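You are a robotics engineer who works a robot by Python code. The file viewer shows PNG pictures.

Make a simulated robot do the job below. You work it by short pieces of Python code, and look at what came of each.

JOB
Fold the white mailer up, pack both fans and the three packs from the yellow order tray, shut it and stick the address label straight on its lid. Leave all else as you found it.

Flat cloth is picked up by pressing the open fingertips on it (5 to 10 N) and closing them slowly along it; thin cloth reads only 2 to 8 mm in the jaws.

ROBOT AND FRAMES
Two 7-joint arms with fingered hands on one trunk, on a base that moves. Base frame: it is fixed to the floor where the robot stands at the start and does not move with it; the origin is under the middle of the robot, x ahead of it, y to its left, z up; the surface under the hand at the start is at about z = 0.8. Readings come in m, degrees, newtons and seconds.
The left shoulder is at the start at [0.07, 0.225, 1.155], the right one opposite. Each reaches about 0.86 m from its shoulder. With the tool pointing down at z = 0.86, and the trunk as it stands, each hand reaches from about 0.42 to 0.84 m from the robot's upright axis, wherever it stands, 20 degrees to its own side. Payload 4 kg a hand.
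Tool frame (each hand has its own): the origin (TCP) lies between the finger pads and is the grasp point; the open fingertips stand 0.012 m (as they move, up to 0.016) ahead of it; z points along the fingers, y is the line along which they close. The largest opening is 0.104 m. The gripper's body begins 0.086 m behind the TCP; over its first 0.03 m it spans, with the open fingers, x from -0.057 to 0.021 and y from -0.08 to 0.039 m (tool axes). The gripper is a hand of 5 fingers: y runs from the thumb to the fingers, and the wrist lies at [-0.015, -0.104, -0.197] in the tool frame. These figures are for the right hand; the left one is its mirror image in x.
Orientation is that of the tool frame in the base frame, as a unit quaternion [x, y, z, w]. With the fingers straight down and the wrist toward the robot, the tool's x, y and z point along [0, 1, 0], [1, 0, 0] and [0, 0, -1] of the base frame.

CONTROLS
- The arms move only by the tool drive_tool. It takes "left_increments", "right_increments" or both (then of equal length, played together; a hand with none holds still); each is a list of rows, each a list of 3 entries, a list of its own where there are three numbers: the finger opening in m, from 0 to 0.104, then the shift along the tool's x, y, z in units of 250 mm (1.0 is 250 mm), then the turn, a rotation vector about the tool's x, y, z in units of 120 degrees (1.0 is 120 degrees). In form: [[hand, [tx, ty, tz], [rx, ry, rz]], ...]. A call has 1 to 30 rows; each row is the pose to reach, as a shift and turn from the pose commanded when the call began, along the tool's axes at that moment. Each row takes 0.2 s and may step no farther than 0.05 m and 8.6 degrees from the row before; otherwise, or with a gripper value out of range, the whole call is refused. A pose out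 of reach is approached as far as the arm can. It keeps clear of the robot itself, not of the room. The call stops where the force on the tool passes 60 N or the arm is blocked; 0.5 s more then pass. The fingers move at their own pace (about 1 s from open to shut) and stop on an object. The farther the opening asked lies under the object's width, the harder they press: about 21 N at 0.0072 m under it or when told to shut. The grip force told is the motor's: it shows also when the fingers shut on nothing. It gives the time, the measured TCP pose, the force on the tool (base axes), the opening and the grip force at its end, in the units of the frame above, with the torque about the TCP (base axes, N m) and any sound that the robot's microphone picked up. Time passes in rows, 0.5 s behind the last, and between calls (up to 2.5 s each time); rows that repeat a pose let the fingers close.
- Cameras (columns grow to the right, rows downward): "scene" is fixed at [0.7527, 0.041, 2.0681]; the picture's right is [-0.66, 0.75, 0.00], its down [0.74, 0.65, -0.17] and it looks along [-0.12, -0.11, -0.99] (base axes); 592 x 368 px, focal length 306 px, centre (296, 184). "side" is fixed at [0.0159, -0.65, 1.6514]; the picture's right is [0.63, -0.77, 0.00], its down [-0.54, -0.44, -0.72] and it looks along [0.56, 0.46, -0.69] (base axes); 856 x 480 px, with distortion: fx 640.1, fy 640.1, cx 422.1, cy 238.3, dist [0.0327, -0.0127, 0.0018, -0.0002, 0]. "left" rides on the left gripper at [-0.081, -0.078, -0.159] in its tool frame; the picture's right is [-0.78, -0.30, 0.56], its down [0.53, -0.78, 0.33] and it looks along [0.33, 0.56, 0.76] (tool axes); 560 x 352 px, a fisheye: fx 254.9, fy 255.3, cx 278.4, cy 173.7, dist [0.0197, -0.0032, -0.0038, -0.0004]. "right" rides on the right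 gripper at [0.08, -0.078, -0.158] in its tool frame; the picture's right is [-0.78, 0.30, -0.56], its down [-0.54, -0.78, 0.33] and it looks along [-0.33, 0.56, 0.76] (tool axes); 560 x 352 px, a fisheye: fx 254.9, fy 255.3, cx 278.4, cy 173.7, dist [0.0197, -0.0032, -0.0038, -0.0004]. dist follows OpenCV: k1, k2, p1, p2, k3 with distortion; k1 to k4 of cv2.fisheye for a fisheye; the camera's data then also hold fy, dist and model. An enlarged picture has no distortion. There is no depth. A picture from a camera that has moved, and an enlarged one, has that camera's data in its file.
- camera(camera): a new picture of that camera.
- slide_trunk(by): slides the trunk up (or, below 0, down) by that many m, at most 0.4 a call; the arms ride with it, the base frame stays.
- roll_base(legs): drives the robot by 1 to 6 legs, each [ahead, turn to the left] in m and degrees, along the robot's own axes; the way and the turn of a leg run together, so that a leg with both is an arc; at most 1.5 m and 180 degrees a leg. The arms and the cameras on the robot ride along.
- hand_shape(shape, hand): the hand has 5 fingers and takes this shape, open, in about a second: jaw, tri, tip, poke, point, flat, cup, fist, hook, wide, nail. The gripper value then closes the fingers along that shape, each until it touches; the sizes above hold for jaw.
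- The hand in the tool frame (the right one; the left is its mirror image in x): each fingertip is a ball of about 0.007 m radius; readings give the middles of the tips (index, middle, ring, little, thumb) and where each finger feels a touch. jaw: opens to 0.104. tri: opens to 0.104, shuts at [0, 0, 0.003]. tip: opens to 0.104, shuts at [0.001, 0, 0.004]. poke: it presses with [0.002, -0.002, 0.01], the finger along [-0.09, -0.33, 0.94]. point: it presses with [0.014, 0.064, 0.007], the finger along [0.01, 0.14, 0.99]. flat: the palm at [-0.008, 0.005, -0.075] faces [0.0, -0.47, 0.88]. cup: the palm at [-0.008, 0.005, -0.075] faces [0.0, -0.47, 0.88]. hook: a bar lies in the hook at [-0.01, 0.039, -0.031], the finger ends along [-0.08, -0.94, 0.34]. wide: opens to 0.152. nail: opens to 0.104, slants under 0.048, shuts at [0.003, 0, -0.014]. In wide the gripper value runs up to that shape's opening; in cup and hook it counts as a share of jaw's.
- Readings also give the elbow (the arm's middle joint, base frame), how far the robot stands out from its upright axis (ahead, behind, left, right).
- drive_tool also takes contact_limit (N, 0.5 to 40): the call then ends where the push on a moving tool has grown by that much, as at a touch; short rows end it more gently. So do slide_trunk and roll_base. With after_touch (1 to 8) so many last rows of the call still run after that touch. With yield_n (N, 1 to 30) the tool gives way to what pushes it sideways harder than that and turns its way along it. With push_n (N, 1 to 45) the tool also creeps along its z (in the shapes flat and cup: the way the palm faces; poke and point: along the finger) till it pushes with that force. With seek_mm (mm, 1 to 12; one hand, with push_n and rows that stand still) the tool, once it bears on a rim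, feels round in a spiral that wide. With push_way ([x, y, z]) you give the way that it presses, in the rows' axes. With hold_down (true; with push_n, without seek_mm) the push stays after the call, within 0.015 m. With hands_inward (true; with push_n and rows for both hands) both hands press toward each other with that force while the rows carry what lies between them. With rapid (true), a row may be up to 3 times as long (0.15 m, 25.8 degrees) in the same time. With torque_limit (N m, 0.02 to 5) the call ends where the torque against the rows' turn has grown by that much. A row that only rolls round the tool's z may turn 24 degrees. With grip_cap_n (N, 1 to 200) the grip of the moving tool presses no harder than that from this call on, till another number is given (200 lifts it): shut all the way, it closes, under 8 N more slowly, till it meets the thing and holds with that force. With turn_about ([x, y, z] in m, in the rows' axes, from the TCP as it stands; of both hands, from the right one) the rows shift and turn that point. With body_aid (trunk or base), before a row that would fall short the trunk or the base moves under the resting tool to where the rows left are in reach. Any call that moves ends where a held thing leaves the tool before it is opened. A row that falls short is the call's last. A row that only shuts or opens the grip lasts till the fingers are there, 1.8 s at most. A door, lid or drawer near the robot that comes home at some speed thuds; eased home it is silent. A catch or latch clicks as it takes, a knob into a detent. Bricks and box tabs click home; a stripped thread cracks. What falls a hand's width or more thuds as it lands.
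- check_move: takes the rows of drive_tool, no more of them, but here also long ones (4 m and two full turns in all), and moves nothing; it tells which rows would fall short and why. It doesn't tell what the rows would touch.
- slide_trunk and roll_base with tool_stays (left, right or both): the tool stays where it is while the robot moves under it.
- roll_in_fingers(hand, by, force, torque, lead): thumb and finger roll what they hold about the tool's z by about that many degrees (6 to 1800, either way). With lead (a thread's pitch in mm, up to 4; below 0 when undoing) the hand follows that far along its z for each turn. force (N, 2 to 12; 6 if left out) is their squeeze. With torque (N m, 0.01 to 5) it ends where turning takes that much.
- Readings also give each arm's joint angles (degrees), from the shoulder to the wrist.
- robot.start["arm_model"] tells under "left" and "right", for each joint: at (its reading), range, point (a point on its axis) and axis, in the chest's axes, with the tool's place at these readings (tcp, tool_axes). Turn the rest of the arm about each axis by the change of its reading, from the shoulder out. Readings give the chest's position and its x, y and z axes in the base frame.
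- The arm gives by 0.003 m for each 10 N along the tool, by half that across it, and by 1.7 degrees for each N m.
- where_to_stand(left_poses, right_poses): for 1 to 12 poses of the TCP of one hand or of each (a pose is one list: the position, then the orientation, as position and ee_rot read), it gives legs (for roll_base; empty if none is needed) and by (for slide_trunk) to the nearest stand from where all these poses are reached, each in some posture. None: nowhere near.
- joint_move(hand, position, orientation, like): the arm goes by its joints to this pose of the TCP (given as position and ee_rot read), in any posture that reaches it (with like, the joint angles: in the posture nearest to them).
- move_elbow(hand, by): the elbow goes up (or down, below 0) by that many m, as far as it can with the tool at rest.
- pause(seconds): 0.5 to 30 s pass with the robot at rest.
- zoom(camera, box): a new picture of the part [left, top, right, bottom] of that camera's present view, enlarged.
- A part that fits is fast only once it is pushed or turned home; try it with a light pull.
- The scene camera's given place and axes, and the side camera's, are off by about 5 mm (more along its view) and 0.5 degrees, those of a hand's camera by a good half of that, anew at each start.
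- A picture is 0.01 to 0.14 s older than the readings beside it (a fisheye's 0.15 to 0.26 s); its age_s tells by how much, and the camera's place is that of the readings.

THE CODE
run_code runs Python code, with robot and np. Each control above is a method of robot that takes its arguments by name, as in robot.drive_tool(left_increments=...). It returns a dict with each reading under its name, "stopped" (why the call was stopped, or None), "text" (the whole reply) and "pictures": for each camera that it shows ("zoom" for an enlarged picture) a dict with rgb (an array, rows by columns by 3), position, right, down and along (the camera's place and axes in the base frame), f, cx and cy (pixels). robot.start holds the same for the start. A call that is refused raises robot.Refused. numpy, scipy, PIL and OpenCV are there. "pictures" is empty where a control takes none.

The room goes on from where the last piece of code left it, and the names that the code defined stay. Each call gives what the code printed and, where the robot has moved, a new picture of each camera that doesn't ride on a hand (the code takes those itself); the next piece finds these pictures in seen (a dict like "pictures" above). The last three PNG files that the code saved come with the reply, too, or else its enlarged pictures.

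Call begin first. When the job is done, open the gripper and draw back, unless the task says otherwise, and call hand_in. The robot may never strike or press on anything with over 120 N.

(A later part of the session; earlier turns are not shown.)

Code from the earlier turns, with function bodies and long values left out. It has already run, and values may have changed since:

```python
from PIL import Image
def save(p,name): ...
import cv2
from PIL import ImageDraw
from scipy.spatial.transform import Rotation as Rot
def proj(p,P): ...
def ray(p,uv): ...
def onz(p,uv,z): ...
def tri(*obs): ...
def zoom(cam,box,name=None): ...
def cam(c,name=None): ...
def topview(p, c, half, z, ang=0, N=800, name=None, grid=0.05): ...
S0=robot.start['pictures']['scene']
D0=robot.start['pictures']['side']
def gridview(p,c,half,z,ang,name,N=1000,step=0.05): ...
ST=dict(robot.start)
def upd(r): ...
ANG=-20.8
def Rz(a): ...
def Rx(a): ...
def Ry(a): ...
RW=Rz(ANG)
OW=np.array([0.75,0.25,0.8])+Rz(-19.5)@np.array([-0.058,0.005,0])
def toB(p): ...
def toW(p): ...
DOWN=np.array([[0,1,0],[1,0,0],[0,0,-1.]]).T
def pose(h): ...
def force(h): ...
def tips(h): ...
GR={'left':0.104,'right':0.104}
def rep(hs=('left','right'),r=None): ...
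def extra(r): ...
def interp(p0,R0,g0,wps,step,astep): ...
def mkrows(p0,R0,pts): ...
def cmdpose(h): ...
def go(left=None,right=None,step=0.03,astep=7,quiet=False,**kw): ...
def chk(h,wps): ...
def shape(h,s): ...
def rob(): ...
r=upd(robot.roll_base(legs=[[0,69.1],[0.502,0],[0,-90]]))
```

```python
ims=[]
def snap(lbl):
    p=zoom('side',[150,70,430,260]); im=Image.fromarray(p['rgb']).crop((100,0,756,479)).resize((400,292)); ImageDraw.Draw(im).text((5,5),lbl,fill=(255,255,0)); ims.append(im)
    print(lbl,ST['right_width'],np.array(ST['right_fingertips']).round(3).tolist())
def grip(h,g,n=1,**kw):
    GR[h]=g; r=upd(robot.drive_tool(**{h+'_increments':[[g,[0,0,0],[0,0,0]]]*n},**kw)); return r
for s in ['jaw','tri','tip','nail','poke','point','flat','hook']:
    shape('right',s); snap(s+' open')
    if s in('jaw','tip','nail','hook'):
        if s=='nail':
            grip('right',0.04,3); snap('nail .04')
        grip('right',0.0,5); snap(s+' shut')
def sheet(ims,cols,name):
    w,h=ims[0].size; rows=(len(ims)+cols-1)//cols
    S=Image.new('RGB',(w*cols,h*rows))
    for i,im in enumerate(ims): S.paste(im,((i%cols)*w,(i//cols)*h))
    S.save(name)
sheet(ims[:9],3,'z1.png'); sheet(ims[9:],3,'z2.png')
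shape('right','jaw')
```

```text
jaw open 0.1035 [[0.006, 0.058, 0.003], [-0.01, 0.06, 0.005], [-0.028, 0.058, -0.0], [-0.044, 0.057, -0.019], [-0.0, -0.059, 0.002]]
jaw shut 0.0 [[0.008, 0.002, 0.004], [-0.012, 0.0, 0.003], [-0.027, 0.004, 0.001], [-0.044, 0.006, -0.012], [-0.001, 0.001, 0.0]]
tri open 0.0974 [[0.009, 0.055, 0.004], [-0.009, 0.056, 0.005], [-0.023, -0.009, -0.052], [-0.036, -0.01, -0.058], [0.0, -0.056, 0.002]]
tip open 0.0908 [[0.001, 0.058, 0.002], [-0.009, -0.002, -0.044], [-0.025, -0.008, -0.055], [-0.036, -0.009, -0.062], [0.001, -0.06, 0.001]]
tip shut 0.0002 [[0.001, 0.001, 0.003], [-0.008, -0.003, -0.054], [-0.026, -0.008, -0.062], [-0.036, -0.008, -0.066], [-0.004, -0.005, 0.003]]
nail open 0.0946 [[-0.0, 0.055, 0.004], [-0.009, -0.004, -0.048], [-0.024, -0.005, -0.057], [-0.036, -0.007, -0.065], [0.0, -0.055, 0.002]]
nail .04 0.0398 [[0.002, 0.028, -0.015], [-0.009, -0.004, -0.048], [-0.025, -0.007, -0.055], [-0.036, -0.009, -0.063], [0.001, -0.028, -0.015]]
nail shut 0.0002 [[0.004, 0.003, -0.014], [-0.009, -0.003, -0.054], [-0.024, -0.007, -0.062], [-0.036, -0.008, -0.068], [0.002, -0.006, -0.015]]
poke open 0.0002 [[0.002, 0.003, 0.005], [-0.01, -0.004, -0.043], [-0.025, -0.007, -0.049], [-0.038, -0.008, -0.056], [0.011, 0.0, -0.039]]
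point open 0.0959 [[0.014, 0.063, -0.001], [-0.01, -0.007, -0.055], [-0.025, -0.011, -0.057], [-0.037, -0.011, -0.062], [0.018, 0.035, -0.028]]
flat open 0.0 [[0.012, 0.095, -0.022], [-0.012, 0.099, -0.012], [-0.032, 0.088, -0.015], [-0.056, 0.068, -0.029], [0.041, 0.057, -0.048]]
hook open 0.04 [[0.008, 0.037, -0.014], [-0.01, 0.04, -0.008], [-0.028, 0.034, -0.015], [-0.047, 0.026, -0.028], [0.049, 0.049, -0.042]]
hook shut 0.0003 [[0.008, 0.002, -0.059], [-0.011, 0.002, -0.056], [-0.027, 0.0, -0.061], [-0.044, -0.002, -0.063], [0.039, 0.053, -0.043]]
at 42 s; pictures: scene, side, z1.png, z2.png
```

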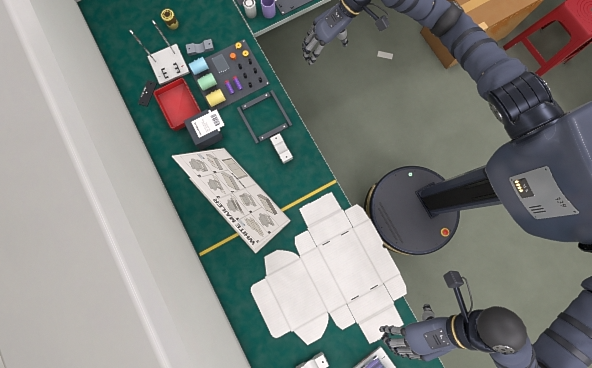

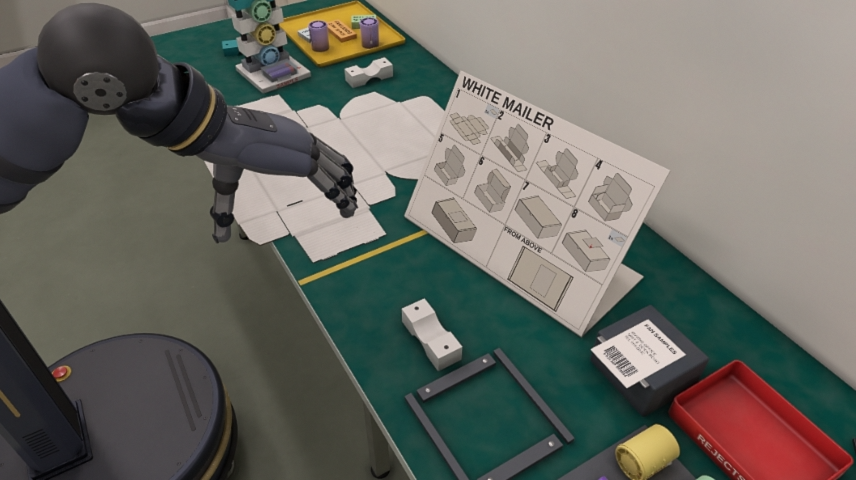

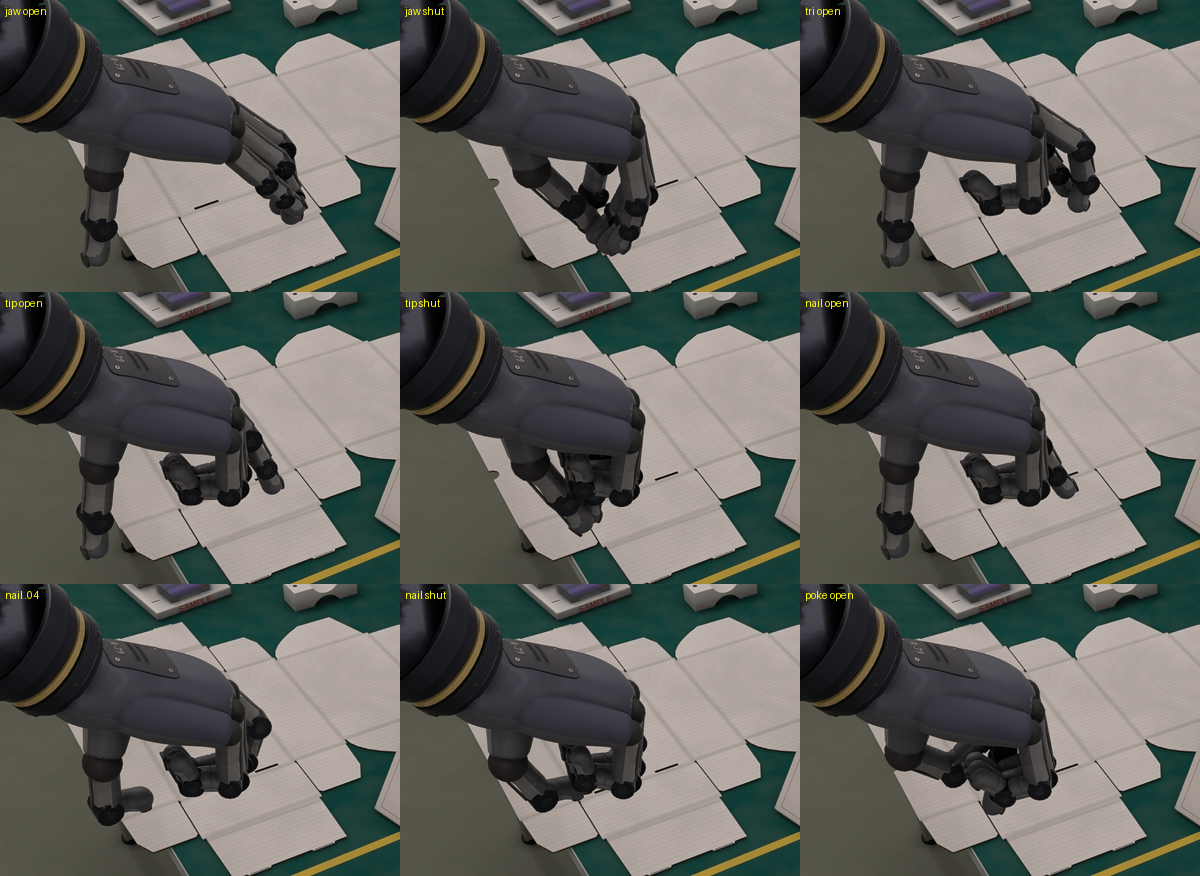

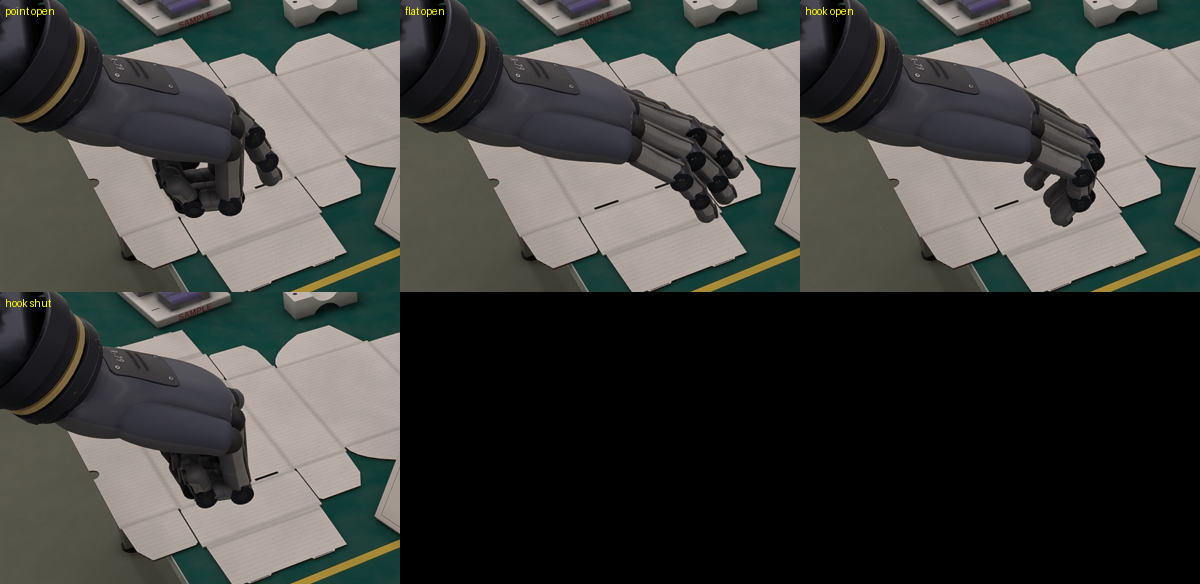

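```python
AM=robot.start['arm_model']
def fk(h,q):
    m=AM[h]; R=np.eye(3); t=np.zeros(3); pts=[]; axs=[]
    for i in range(7):
        a=np.array(m['axis'][i]); a=a/np.linalg.norm(a); p=np.array(m['point'][i])
        pts.append(R@p+t); axs.append(R@a)
        Ri=Rot.from_rotvec(a*np.radians(q[i]-m['at'][i])).as_matrix()
        t=R@(p-Ri@p)+t; R=R@Ri
    return R@np.array(m['tcp'])+t, R@np.array(m['tool_axes']).T, np.array(pts), np.array(axs)
def chestW():
    return toW(ST['chest position']), RW.T@np.array(ST['chest axes']).T
def fkW(h,q,ch=None):
    c,C=ch or chestW(); p,R,pts,axs=fk(h,q); return c+C@p, C@R, c+pts@C.T, axs@C.T
from scipy.optimize import least_squares
def ik(h,p,R,q0=None,ch=None,w=0.0003):
    q0=np.array(ST[h+'_joint angles'] if q0 is None else q0,float); rg=np.array(AM[h]['range'])
    def f(q):
        pp,RR,_,_=fkW(h,q,ch)
        return np.r_[(pp-p)*10,Rot.from_matrix(R.T@RR).as_rotvec()*2,w*(q-q0)*0.1]
    s=least_squares(f,np.clip(q0,rg[:,0]+3.1,rg[:,1]-3.1),bounds=(rg[:,0]+3,rg[:,1]-3))
    e=f(s.x); return s.x.round(1),round(np.linalg.norm(e[:3])/10,4),round(np.degrees(np.linalg.norm(e[3:6])/2),1)
for h in('left','right'):
    p,R,pts,_=fkW(h,ST[h+'_joint angles']); print(p,pose(h)[0]); print((pts-p)@R)
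def ori(yaw=0,pitch=0,roll=0):
    # yaw: heading of tool y (fingers side) ; pitch>0: fingers swing forward(up); roll about the heading
    return Rz(yaw)@Rx(roll)@Ry(-pitch)@DOWN
print(ori(0,30)[:,2])
print(chk('right',[((-0.03,-0.2,0.42),ori(20))]))
go(left=[((-0.03,0.2,0.42),ori(-20),None)],right=[((-0.03,-0.2,0.42),ori(20),None)])
r=upd(robot.slide_trunk(by=-0.1)); rep()
```

```text
[0.0023 0.0965 0.501 ] [0.0035 0.0971 0.5008]
[[ 0.0497 -0.4843 -0.073 ]
 [ 0.1197 -0.4842 -0.0729]
 [ 0.1613 -0.3975 -0.0491]
 [ 0.245  -0.1859 -0.005 ]
 [ 0.1743 -0.1465 -0.0657]
 [ 0.015  -0.1044 -0.1972]
 [ 0.0149 -0.0713 -0.1533]]
[-0.1919 -0.6293  0.437 ] [-0.1922 -0.6288  0.4368]
[[ 0.4661 -0.2917 -0.1359]
 [ 0.3961 -0.2918 -0.136 ]
 [ 0.3059 -0.3121 -0.1007]
 [ 0.0878 -0.3443 -0.0287]
 [ 0.042  -0.2691 -0.0787]
 [-0.015  -0.1045 -0.1972]
 [-0.015  -0.0714 -0.1533]]
[ 0.5    0.    -0.866]
every row is in reach
right fingertips at the last pose, as now bent (base frame): [[0.657, 0.102, 1.217], [0.657, 0.085, 1.216], [0.658, 0.069, 1.22], [0.655, 0.054, 1.239], [0.538, 0.098, 1.219]]
  > left joints allow a turn about the tool's z of: [190.0, -140.0] | right joints allow a turn about the tool's z of: [70.0, -110.0]
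left p [-0.0314  0.1994  0.4217] z [-0.  0. -1.] y [ 0.94 -0.34 -0.  ] F [-0.6 -0.  -0.2] w 0.1036 gf 0.1 q [60.0, 52.9, -44.0, 118.5, 62.2, -85.9, 32.5]
right p [-0.0299 -0.2003  0.4198] z [-0.  0. -1.] y [ 0.94  0.34 -0.  ] F [-0.4 -0.3  0.7] w 0.1019 gf 0.1 q [-47.8, 129.6, 45.9, 118.1, 79.6, -42.8, 51.1]
left p [-0.0312  0.2001  0.32  ] z [-0.  0. -1.] y [ 0.94 -0.34 -0.  ] F [-0.2  0.3  0. ] w 0.1036 gf 0.0 q [59.2, 52.7, -43.5, 118.6, 61.8, -86.1, 32.4]
right p [-0.0289 -0.2002  0.3211] z [ 0.  0. -1.] y [0.94 0.34 0.  ] F [ 0.  -0.9 -0.8] w 0.1019 gf 0.0 q [-48.6, 129.2, 46.7, 118.2, 78.8, -43.2, 51.3]
at 48 s; pictures: scene, side
```

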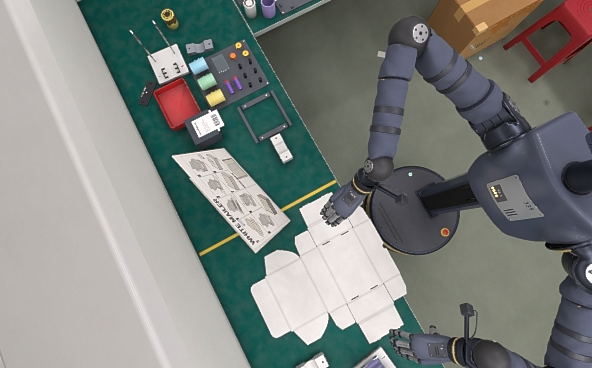

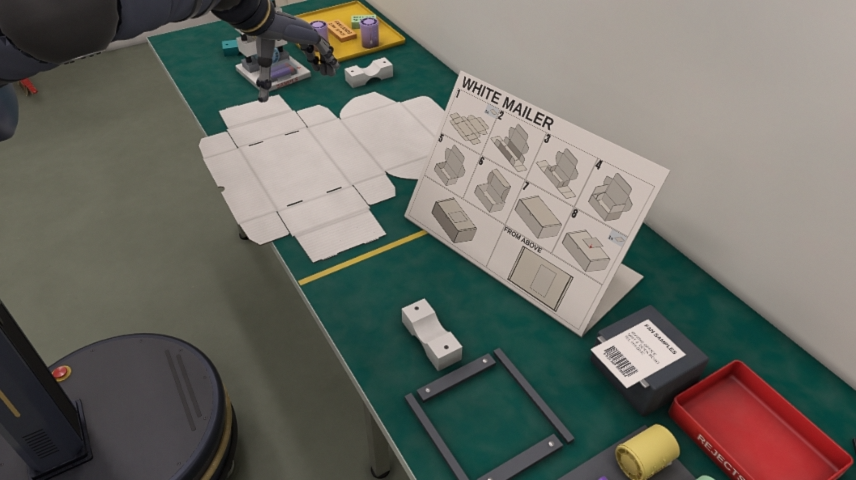

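```python
def tvW(p,c,half,z,name=None,N=900,step=0.05):
    cb=toB([c[0],c[1],z]); im=Image.fromarray(topview(p,cb,half,cb[2],ANG,N)); d=ImageDraw.Draw(im)
    for k in np.arange(-1,1.5,step):
        y=(1-(k-c[0])/half)/2*(N-1); x=(1-(k-c[1])/half)/2*(N-1)
        if 0<y<N: d.line([(0,y),(12,y)],fill=(255,0,0)); d.text((14,y-5),'%.2f'%k,fill=(255,0,0))
        if 0<x<N: d.line([(x,0),(x,12)],fill=(255,0,0)); d.text((x-10,14),'%.2f'%k,fill=(255,0,0))
    if name: im.save(name)
    return im
pl=cam('left'); pr=cam('right')
tvW(pl,(0.1,0),0.36,0.003,'z1.png'); tvW(pr,(0.1,0),0.36,0.003,'z2.png')
ps=zoom('scene',[225,185,425,355]); tvW(ps,(0.1,0),0.36,0.003,'z3.png')
pd=zoom('side',[180,70,480,280])
```

```text
at 48 s; pictures: z1.png, z2.png, z3.png
```

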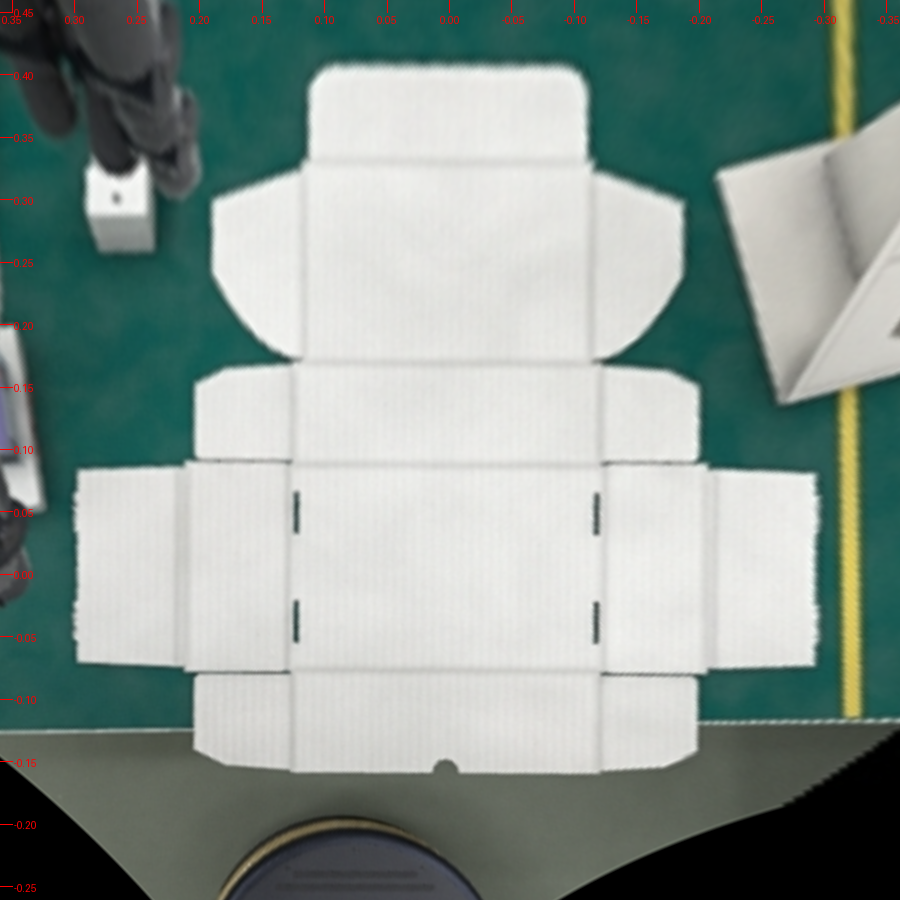

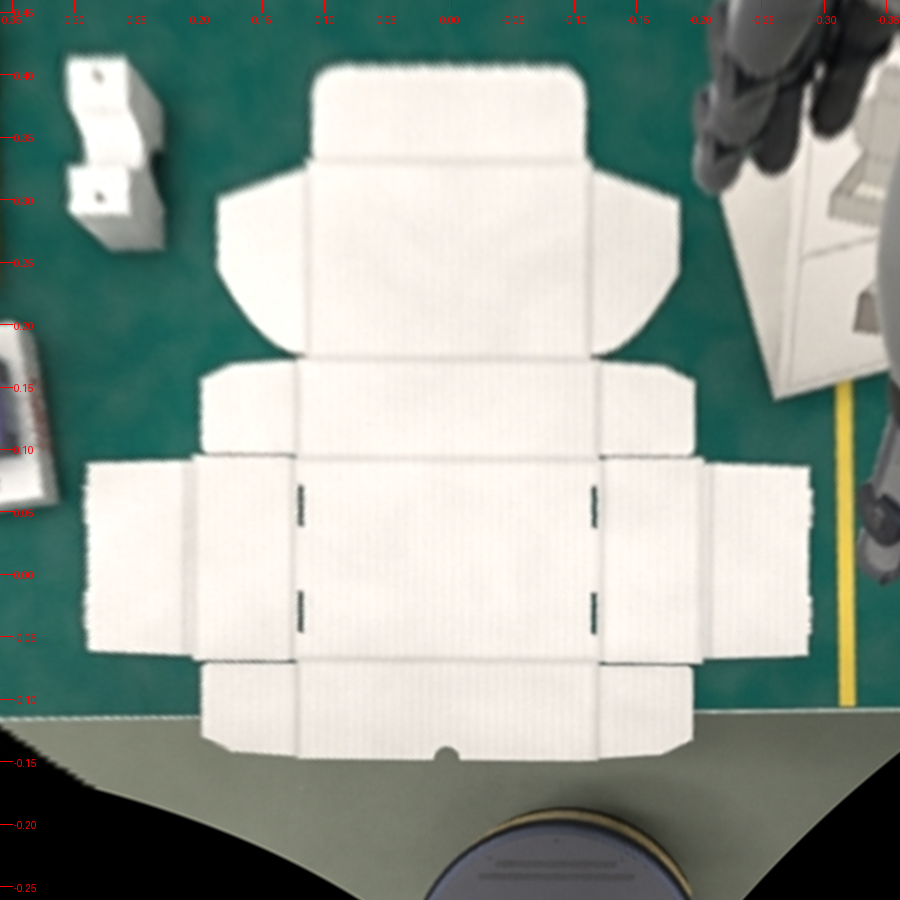

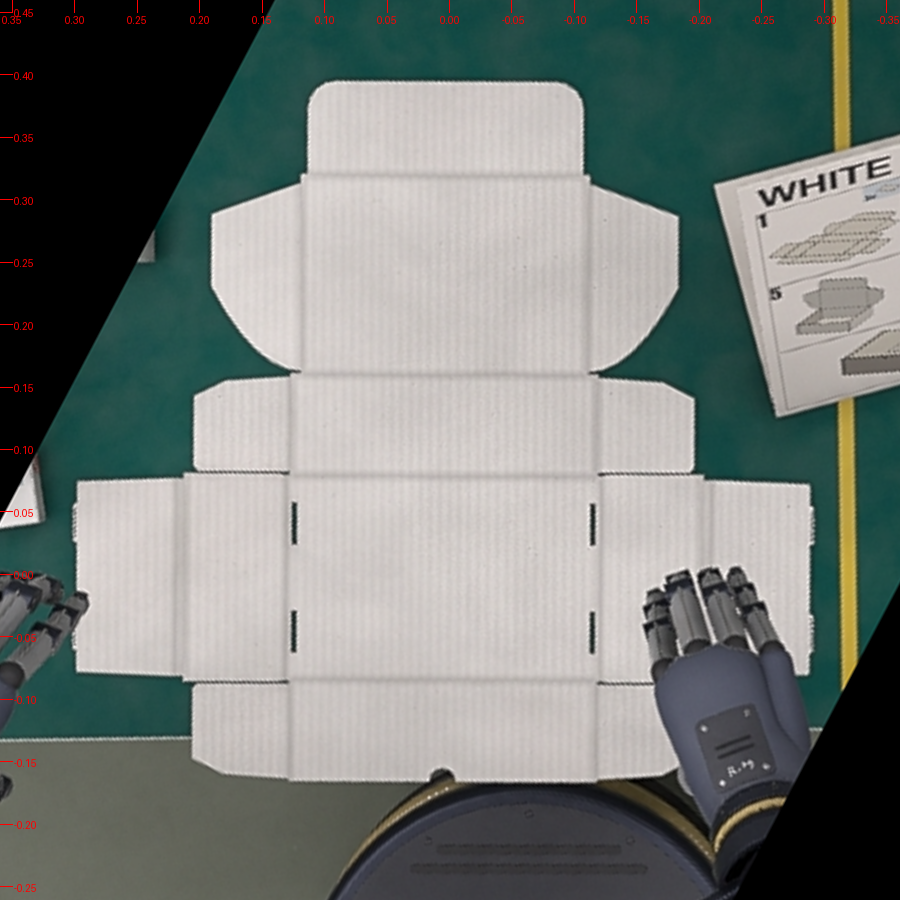

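```python
print(robot.move_elbow(hand='right',by=-0.15)['text'][-400:])
upd(robot.pause(seconds=0.5)); rep()
CAL=[('left',pl),('right',pr),('scene',ps),('side',pd)]
for (u,v,z,yaw,pit) in [(-0.02,0.2,0.14,-20,0),(0.0,0.16,0.2,-60,0),(0.08,0.15,0.22,5,25),(-0.08,0.22,0.25,-35,-10)]:
    go(left=[((u,v,z),ori(yaw,pit),None)],right=[((u,-v,z),ori(-yaw,pit),None)],quiet=True)
    upd(robot.pause(seconds=0.5)); rep()
    CAL+= [('left',cam('left')),('right',cam('right'))]
sheet([Image.fromarray(p['rgb']) for c,p in CAL[4:]],2,'z1.png')
```

```text
.5, 69.9, 118.2, 74.4, -56.2, 47.3]
right_elbow: [0.2344, -0.085, 1.3473]
right hand out of reach, approached as far as the arm can: row 1
trunk travel left (down, up): [-0.769, 0.171]
robot x, y, heading: [0.1796, 0.4659, -21.0]
stands out: [0.602, 0.27, 0.559, 0.566]
chest position: [0.179, 0.4641, 1.2753]
chest axes: [[0.9338, -0.3578, -0.0002], [0.3578, 0.9338, 0.0001], [0.0002, -0.0002, 1.0]]
left p [-0.0304  0.2008  0.3213] z [-0.  0. -1.] y [ 0.94 -0.34 -0.  ] F [-0.4 -0.4  0.3] w 0.1036 gf 0.1 q [59.3, 52.7, -43.4, 118.6, 61.9, -86.2, 32.3]
right p [-0.029  -0.1997  0.32  ] z [-0.  0. -1.] y [ 0.94  0.34 -0.  ] F [-0.2  1.  -0.6] w 0.1019 gf 0.0 q [-66.7, 122.5, 69.8, 118.2, 74.5, -56.1, 47.2]
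left p [-0.0195  0.1987  0.1392] z [-0. -0. -1.] y [ 0.94 -0.33 -0.  ] F [-0.9  0.3 -0.3] w 0.1037 gf 0.0 q [39.7, 51.6, -51.5, 111.3, 43.4, -63.7, 31.9]
right p [-0.0195 -0.2011  0.1408] z [-0. -0. -1.] y [ 0.94  0.34 -0.01] F [ 0.5 -0.4  0.1] w 0.1019 gf 0.0 q [-66.5, 142.1, 31.0, 111.3, 33.8, -27.0, 92.9]
left p [-0.0008  0.1604  0.1989] z [ 0. -0. -1.] y [ 0.49 -0.87  0.  ] F [-0.1 -0.  -0.2] w 0.1037 gf 0.1 q [53.6, 46.6, -52.6, 98.2, 79.4, -66.5, -20.4]
right p [-0.0023 -0.1593  0.199 ] z [ 0.01  0.   -1.  ] y [0.5  0.87 0.  ] F [ 0.3 -0.6 -0.9] w 0.1019 gf 0.1 q [-66.5, 140.4, 41.7, 98.5, 129.1, -21.4, -33.0]
left p [0.0645 0.1528 0.2159] z [ 0.35 -0.01 -0.94] y [ 0.93 -0.14  0.35] F [-0.6 -0.  -0.2] w 0.1037 gf 0.1 q [40.9, 38.4, -46.8, 110.7, 15.7, -67.0, 45.6]
right p [ 0.0564 -0.1552  0.2133] z [ 0.3   0.03 -0.95] y [0.92 0.25 0.3 ] F [-0.8 -0.5 -0.7] w 0.1019 gf 0.0 q [-66.3, 146.7, 38.7, 110.0, 18.6, -40.5, 110.2]
left p [-0.0806  0.2188  0.2519] z [-0.14  0.11 -0.98] y [ 0.81 -0.56 -0.18] F [-0.6  0.1  0. ] w 0.1037 gf 0.1 q [50.3, 57.1, -43.0, 119.6, 69.7, -84.4, 15.9]
right p [-0.0808 -0.2206  0.2493] z [-0.13 -0.1  -0.99] y [ 0.81  0.57 -0.17] F [0.9 0.  0.4] w 0.1019 gf 0.0 q [-39.6, 140.9, 20.7, 120.0, 98.2, -22.3, 26.1]
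at 62 s; pictures: scene, side, z1.png
```

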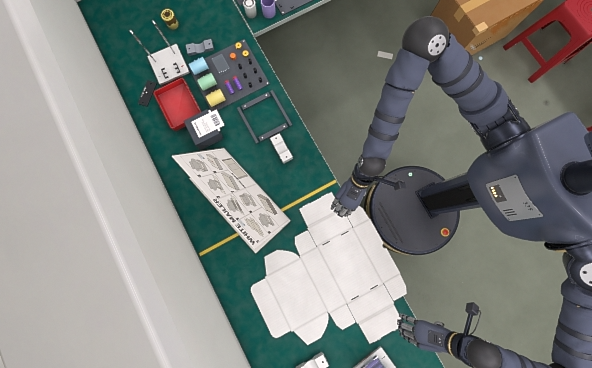

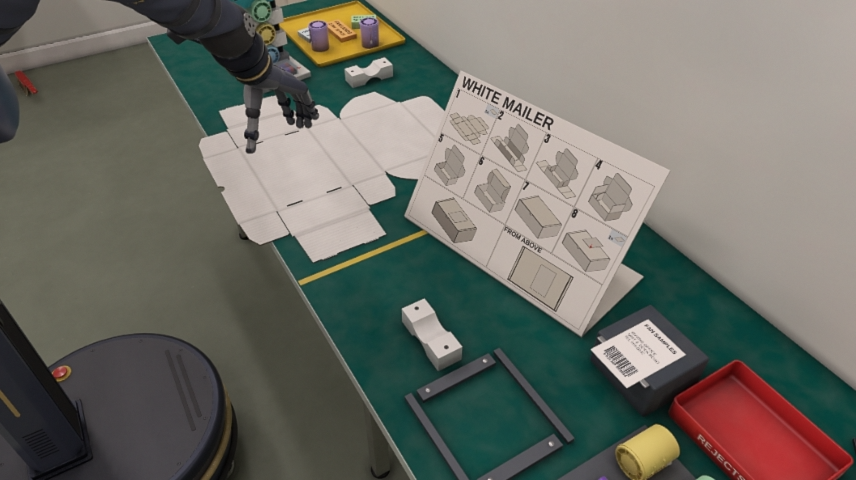

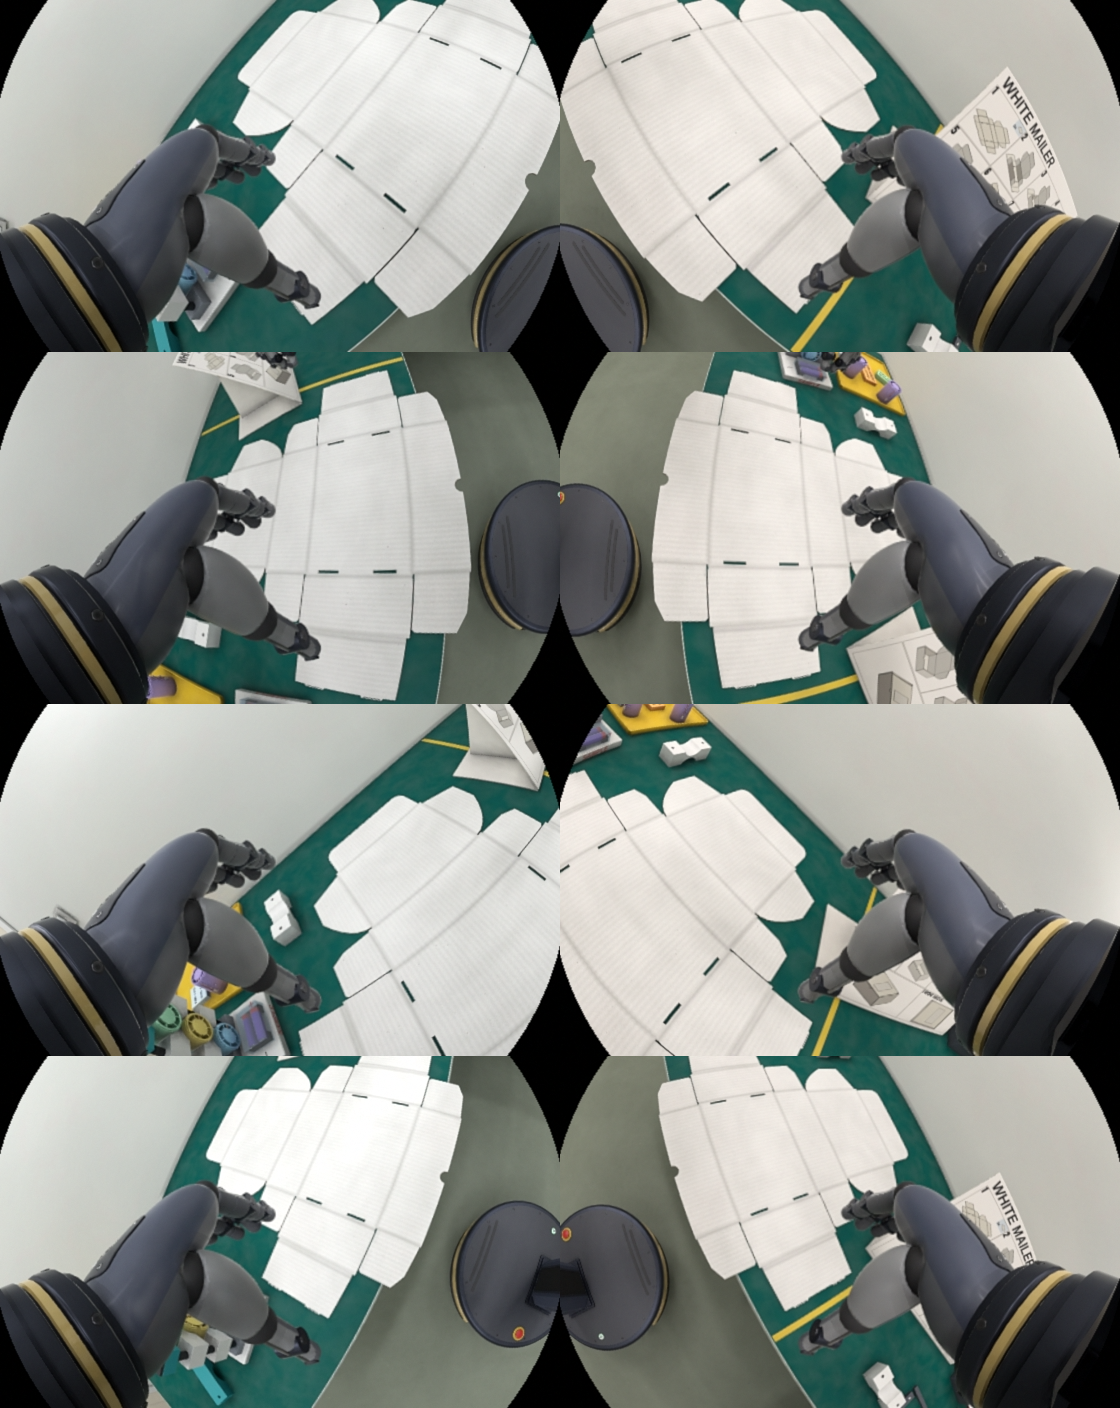

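```python
N=900;half=0.36;c0=(0.1,0)
def px2W(x,y): return np.array([c0[0]+half*(1-2*y/(N-1)),c0[1]+half*(1-2*x/(N-1)),0.003])
def gray(p): 
    cb=toB([c0[0],c0[1],0.003]); im=topview(p,cb,half,cb[2],ANG,N).astype(np.float32); return im[...,0]
ref=gray(pl)
feats=[(297,512),(297,621),(596,514),(596,622),(445,765),(79,470),(79,661),(816,474),(816,665),(194,461),(194,672),(699,464),(699,674),(300,359),(595,359),(213,202),(683,203),(313,70),(583,70),(200,378),(694,380),(200,755),(692,757),(305,165),(592,165)]
obs=[]
for k,(c,p) in enumerate(CAL):
    g=gray(p); n=0
    for j,(x,y) in enumerate(feats):
        s=24; m=22
        T=ref[y-s:y+s+1,x-s:x+s+1]; I=g[y-s-m:y+s+m+1,x-s-m:x+s+m+1]
        if I.shape!=(2*(s+m)+1,)*2 or (I==0).mean()>0.01: continue
        M=cv2.matchTemplate(I,T,cv2.TM_CCOEFF_NORMED); _,mx,_,(a,b)=cv2.minMaxLoc(M)
        if mx<0.9 or a in(0,2*m) or b in(0,2*m): continue
        da=(M[b,a-1]-M[b,a+1])/(2*(M[b,a-1]-2*M[b,a]+M[b,a+1])); db=(M[b-1,a]-M[b+1,a])/(2*(M[b-1,a]-2*M[b,a]+M[b+1,a]))
        uv=proj(p,toB(px2W(x+a+da-m,y+b+db-m)))[0]; obs.append((k,j,uv)); n+=1
    print(c,n,end='; ')
CN=['left','right','scene','side']
OFF={c:np.zeros(6) for c in CN}
def fixp(c,p,off=None):
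    off=OFF[c] if off is None else off
    A=np.array([p['right'],p['down'],p['along']]).T
    A2=A@Rot.from_rotvec(off[3:]).as_matrix(); q=dict(p)
    q['position']=np.array(p['position'])+A@off[:3]; q['right'],q['down'],q['along']=A2.T; return q
F0=np.array([px2W(*f)[:2] for f in feats])
def res(x):
    offs=x[:24].reshape(4,6); z=x[24]; F=x[25:25+2*len(feats)].reshape(-1,2); out=[]
    per=x[25+2*len(feats):].reshape(-1,6)
    cams=[fixp(c,p,offs[CN.index(c)]+(per[k] if c in('left','right') else 0)) for k,(c,p) in enumerate(CAL)]
    for k,j,uv in obs:
        out+=list((toW(onz(cams[k],uv,0.8+z))[:2]-F[j])/0.0007)
    sg=np.array([[.003]*3+[.005]*3]*2+[[.005,.005,.01]+[.009]*3]*2)
    return np.r_[out,(offs/sg).ravel(),(z-0.003)/0.003,(per/np.array([.0005]*3+[.001]*3)).ravel()]
x0=np.r_[np.zeros(24),0.003,F0.ravel(),np.zeros(6*len(CAL))]
s=least_squares(res,x0,loss='soft_l1',x_scale=0.001,max_nfev=25)
print('\nrms',np.sqrt(np.mean(s.fun[:2*len(obs)]**2))*0.7,'mm', 'z',s.x[24])
for i,c in enumerate(CN): OFF[c]=s.x[6*i:6*i+6]; print(c,OFF[c][:3],np.degrees(OFF[c][3:]))
F=s.x[25:25+2*len(feats)].reshape(-1,2); print(F[:9]); print(F[:4].mean(0), np.degrees(np.arctan2(*(F[0]+F[1]-F[2]-F[3]))))
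```

```text
left 25; right 25; scene 20; side 22; left 14; right 13; left 18; right 18; left 13; right 15; left 21; right 19; 
rms 0.25010155844152915 mm z 8.422326521255778e-05
left [0.0012 0.0018 0.0046] [0.0569 0.0851 0.0134]
right [-0.0004  0.0025 -0.0088] [-0.1293 -0.2724  0.0777]
scene [ 0.001   0.0015 -0.0002] [-0.0626 -0.3704  0.1667]
side [-0.0004  0.0006  0.0006] [ 0.1459 -0.0738  0.0785]
[[ 0.0501  0.1233]
 [-0.0366  0.1235]
 [ 0.0482 -0.1149]
 [-0.0381 -0.1147]
 [-0.1515  0.0058]
 [ 0.0836  0.2968]
 [-0.0682  0.2972]
 [ 0.0797 -0.2903]
 [-0.0723 -0.2899]]
[0.0059 0.0043] 0.40880795271645054
at 62 s; pictures: none, as the robot has not moved
```

```python
_zoom=zoom; _cam=cam
def zoom(c,box,name=None): return fixp(c,_zoom(c,box,name))
def cam(c,name=None): return fixp(c,_cam(c,name))
def ikel(h,p,R,el,ch=None,q0=None):
    best=None; rg=np.array(AM[h]['range']); rng=np.random.default_rng(0)
    for t in range(8):
        q=np.array(q0 if q0 is not None else ST[h+'_joint angles'],float) if t==0 else rng.uniform(rg[:,0],rg[:,1])*0.7
        def f(q):
            pp,RR,pts,_=fkW(h,q,ch); return np.r_[(pp-p)*10,Rot.from_matrix(R.T@RR).as_rotvec()*2,(pts[3]-el)*0.3]
        s=least_squares(f,np.clip(q,rg[:,0]+4,rg[:,1]-4),bounds=(rg[:,0]+3,rg[:,1]-3))
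        if s.cost<1e-3: print(s.x.round(0),round(s.cost,5))
el=fkW('left',ST['left_joint angles'])[2][3]*[1,-1,1]
ikel('right',*pose('right'),el)
im=tvW(fixp('scene',ps),(0.126,0.004),0.32,0.001,'z1.png',N=1281)
```

```text
[ 51.  55. -44. 120.  68. -84.  17.] 1e-05
[  51.   55.  -44.  120. -112.   84. -163.] 1e-05
at 62 s; pictures: z1.png
```

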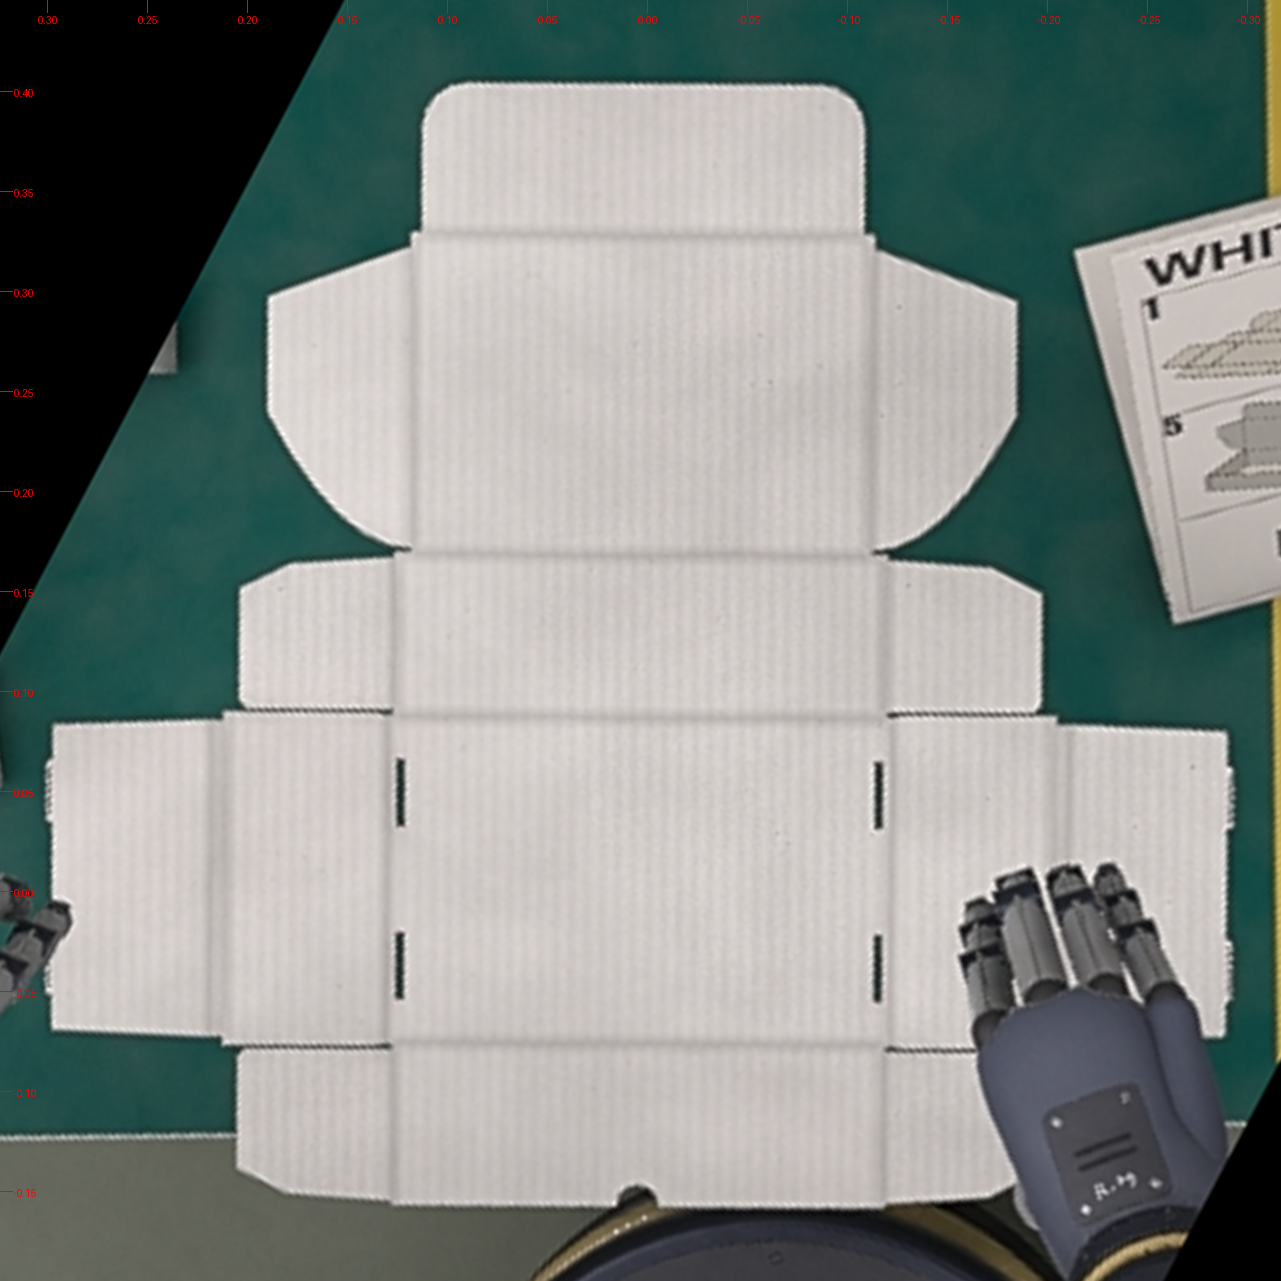

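```python
def jm(h,p,R,like=None):
    kw={} if like is None else {'like':[float(x) for x in like]}
    r=upd(robot.joint_move(hand=h,position=[float(x) for x in toB(p)],orientation=[float(x) for x in Rot.from_matrix(RW@R).as_quat()],**kw)); print(extra(r),r['stopped']); rep(h); return r
_extra=extra
def extra(r): return ' | '.join(s for s in _extra(r).split(' | ') if 'joints allow a turn' not in s)
# ---- blank model
BX=dict(x=0.0059,y=0.0043,yaw=-0.4,z=0.001,F=0,B=0,L=0,T=0,eFl=0,eFr=0,eBl=0,eBr=0,wl=0,wr=0,Sl=0,Sr=0,Al=0,Ar=0,Il=0,Ir=0)
def H(R=np.eye(3),t=(0,0,0)):
    M=np.eye(4); M[:3,:3]=R; M[:3,3]=t; return M
def frames(b):
    T0=H(Rz(b['yaw']),(b['x'],b['y'],b['z'])); f={'floor':T0}
    def ch(T,t,az,a): return T@H(Rz(az),t)@H(Ry(-a))   # child's x runs away from the crease, z = inner face
    f['F']=ch(T0,(-0.0815,0,0),180,b['F']); f['B']=ch(T0,(0.0815,0,0),0,b['B'])
    f['L']=ch(f['B'],(0.0815,0,0),0,b['L']); f['T']=ch(f['L'],(0.1595,0,0),0,b['T'])
    for s,n in((1,'l'),(-1,'r')):
        M=np.diag([1,s,1,1.])
        f['eF'+n]=ch(f['F']@M,(0,-0.1225,0),-90,b['eF'+n])
        f['eB'+n]=ch(f['B']@M,(0,0.1225,0),90,b['eB'+n])@np.diag([1,-1,1,1.])
        f['w'+n]=ch(f['L']@M,(0,0.114,0),90,b['w'+n])@np.diag([1,-1,1,1.])
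        f['S'+n]=ch(T0@M,(0,0.1255,0),90,b['S'+n]); f['A'+n]=ch(f['S'+n],(0.082,0,0),0,b['A'+n]); f['I'+n]=ch(f['A'+n],(0.006,0,0),0,b['I'+n])
    return f
def rect(a,w): return [(0,-w),(a,-w),(a,w),(0,w)]
ear=[(0,0.003),(0.075,0.003),(0.078,0.006),(0.078,0.063),(0.054,0.075),(0,0.078)]
wing=[(0,0.002),(0.012,0.003),(0.03,0.012),(0.047,0.028),(0.0735,0.069),(0.0735,0.128),(0,0.152)]
POLY={'floor':[(-.0815,-.1255),(.0815,-.1255),(.0815,.1255),(-.0815,.1255)],'F':rect(.081,.1225),'B':rect(.0815,.1225),'L':rect(.1595,.114),
 'T':[(0,-.1105),(.055,-.1105),(.070,-.104),(.0755,-.09),(.0755,.09),(.070,.104),(.055,.1105),(0,.1105)]}
for n in 'lr':
    POLY.update({'eF'+n:ear,'eB'+n:ear,'w'+n:wing,'S'+n:rect(.082,.083),'A'+n:rect(.006,.079),'I'+n:[(0,-.079),(.0805,-.0765),(.0805,.0765),(0,.079)]})
def pp(name,x,y,z=0,b=None): return (frames(b or BX)[name]@np.array([x,y,z,1.]))[:3]
def overlay(p,b=None,name=None,scale=1,only=None):
    f=frames(b or BX); im=Image.fromarray(p['rgb']); im=im.resize((im.width*scale,im.height*scale),Image.BICUBIC); d=ImageDraw.Draw(im)
    for k,P in POLY.items():
        if only and k not in only: continue
        P=np.array(P+[P[0]]); Q=np.concatenate([np.linspace(P[i],P[i+1],8) for i in range(len(P)-1)])
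        X=(f[k]@np.c_[Q,np.zeros(len(Q)),np.ones(len(Q))].T).T[:,:3]
        d.line([tuple(x) for x in proj(p,toB(X))*scale],fill=(255,0,0),width=1)
    if name: im.save(name)
    return im
jm('right',*pose('right'),like=[51,55,-44,120,68,-84,17])
def at(pt,P,R,g=None,n=None):
    w=(np.array(P,float)-R@np.array(pt,float),R,g); return w if n is None else w+(n,)
go(left=[((0.04,0.08,0.04),ori(-60),0.03)],right=[((-0.12,-0.2,0.2),ori(15,20),None)])
r=go(left=[((0.04,0.08,-0.005),ori(-60),0.03)],step=0.002,contact_limit=3); print(tips('left'))
overlay(zoom('side',[180,70,480,280]),name='z1.png')
```

```text
None
right p [-0.0795 -0.2195  0.2498] z [-0.13 -0.1  -0.99] y [ 0.81  0.57 -0.17] F [ 0.5 -0.   0.2] w 0.1019 gf 0.0 q [49.9, 54.8, -43.3, 120.0, 67.6, -84.7, 16.9]
left p [0.0404 0.0787 0.0391] z [-0.  0. -1.] y [ 0.5  -0.87 -0.  ] F [0.4 0.5 0.5] w 0.0299 gf 0.1 q [44.7, 25.7, -55.5, 72.8, 66.8, -54.0, -30.5]
right p [-0.1217 -0.2009  0.199 ] z [ 0.33  0.09 -0.94] y [0.91 0.24 0.34] F [-0.5  1.   0. ] w 0.1019 gf 0.1 q [12.4, 64.5, -38.7, 143.0, 10.0, -59.6, 58.4]
  > left_touch: [-, -, -, -, [-0.0037, -0.0272, 0.0125]] | stopped in row 15 (left hand): the force on the tool changed by as much as was asked; the commanded pose now lies on the row's line, as far along as the tool got
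  STOPPED stopped in row 15 (left hand): the force on the tool changed by as much as was asked; the commanded pose now lies on the row's line, as far along as the tool got
left p [0.0407 0.0799 0.0162] z [ 0.  0. -1.] y [ 0.5  -0.87 -0.  ] F [0.4 0.6 0.5] w 0.0299 gf 0.1 q [43.4, 24.3, -55.6, 69.3, 67.0, -51.6, -33.3]
[[0.0467 0.0571 0.0121]
 [0.0612 0.0658 0.0119]
 [0.0751 0.0741 0.016 ]
 [0.0901 0.0801 0.0282]
 [0.0286 0.0997 0.0127]]
at 71 s; pictures: scene, side, z1.png
```

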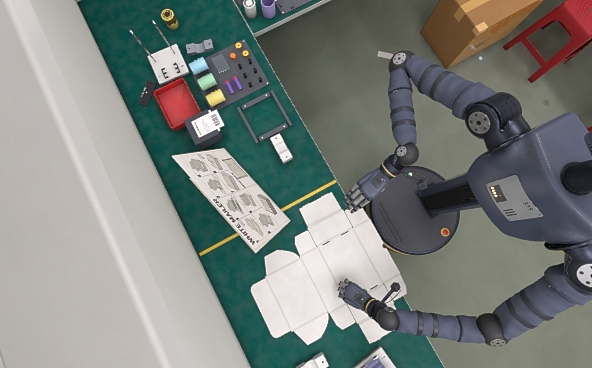

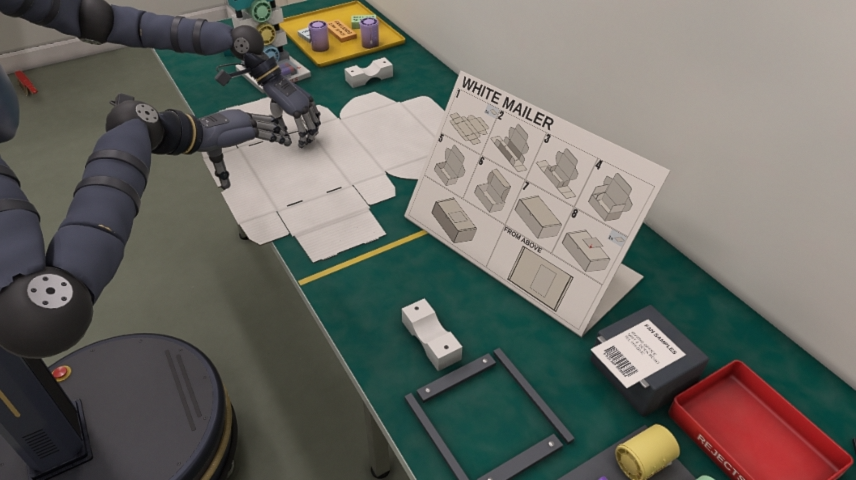

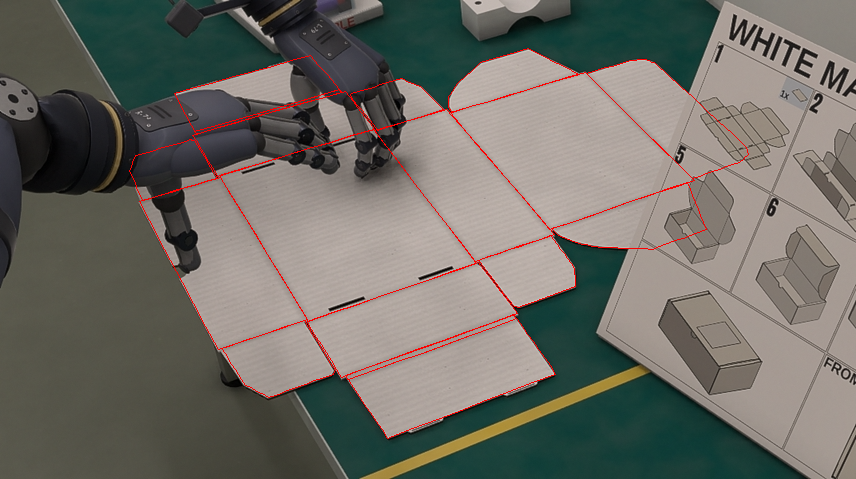

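```python
def res2(x):
    r_=res(x); return np.r_[r_,(x[24]-0.003)/0.0003]
s=least_squares(res2,s.x,loss='soft_l1',x_scale=0.001,max_nfev=15)
print('rms',np.sqrt(np.mean(s.fun[:2*len(obs)]**2))*0.7,'mm', 'z',s.x[24])
for i,c in enumerate(CN): OFF[c]=s.x[6*i:6*i+6]; print(c,OFF[c][:3],np.degrees(OFF[c][3:]))
F=s.x[25:25+2*len(feats)].reshape(-1,2); print(F[:4].mean(0)); BX['x'],BX['y']=F[:4].mean(0); BX['z']=0.003
def press(h,n=6,rows=4,**kw):
    r=upd(robot.drive_tool(**{h+'_increments':[[GR[h],[0,0,0],[0,0,0]]]*rows},push_n=n,hold_down=True,**kw)); print(' press',extra(r),r['stopped']); rep(h); return r
press('left',8)
TH=np.array([0,-0.059,0.002])
def frontpt(th,r=0.06,off=0.010,v=-0.05):
    t=np.radians(th); return np.array([BX['x']-0.0815-r*np.cos(t)-off*np.sin(t),v,0.002+r*np.sin(t)-off*np.cos(t)])
w=[at(TH,(-0.2,-0.05,0.05),ori(10,50)),at(TH,(-0.19,-0.05,-0.035),ori(10,55)),at(TH,(-0.14,-0.05,-0.035),ori(10,55))]
print(chk('right',w+[at(TH,frontpt(t),ori(10,p)) for t,p in((0,55),(45,50),(90,30),(120,10))]))
```

```text
rms 0.25064024785223316 mm z 0.002922065287632612
left [0.0004 0.0007 0.0034] [0.0593 0.0866 0.0123]
right [ 0.0005  0.0015 -0.01  ] [-0.1276 -0.2742  0.0782]
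scene [0.0013 0.0017 0.0008] [-0.07   -0.35    0.1628]
side [-0.0012 -0.0016  0.0027] [ 0.1526 -0.0798  0.0806]
[0.0056 0.0042]
 press left_mean force: [-0.38, 0.42, 6.45] | left_still pressing with: 8 | left_touch: [[-0.0098, 0.0223, 0.0116], -, -, -, -] | right_mean force: [0.08, -0.12, -0.33] None
left p [0.0404 0.0795 0.0148] z [ 0. -0. -1.] y [ 0.5  -0.86  0.  ] F [ 1.1 -1.8  5.6] w 0.0301 gf 7.5 q [43.3, 24.1, -55.5, 68.8, 67.2, -51.3, -33.7]
every row is in reach
right fingertips at the last pose, as now bent (base frame): [[0.745, 0.231, 0.878], [0.742, 0.214, 0.878], [0.739, 0.198, 0.882], [0.73, 0.184, 0.9], [0.628, 0.247, 0.86]]
at 73 s; pictures: scene, side
```

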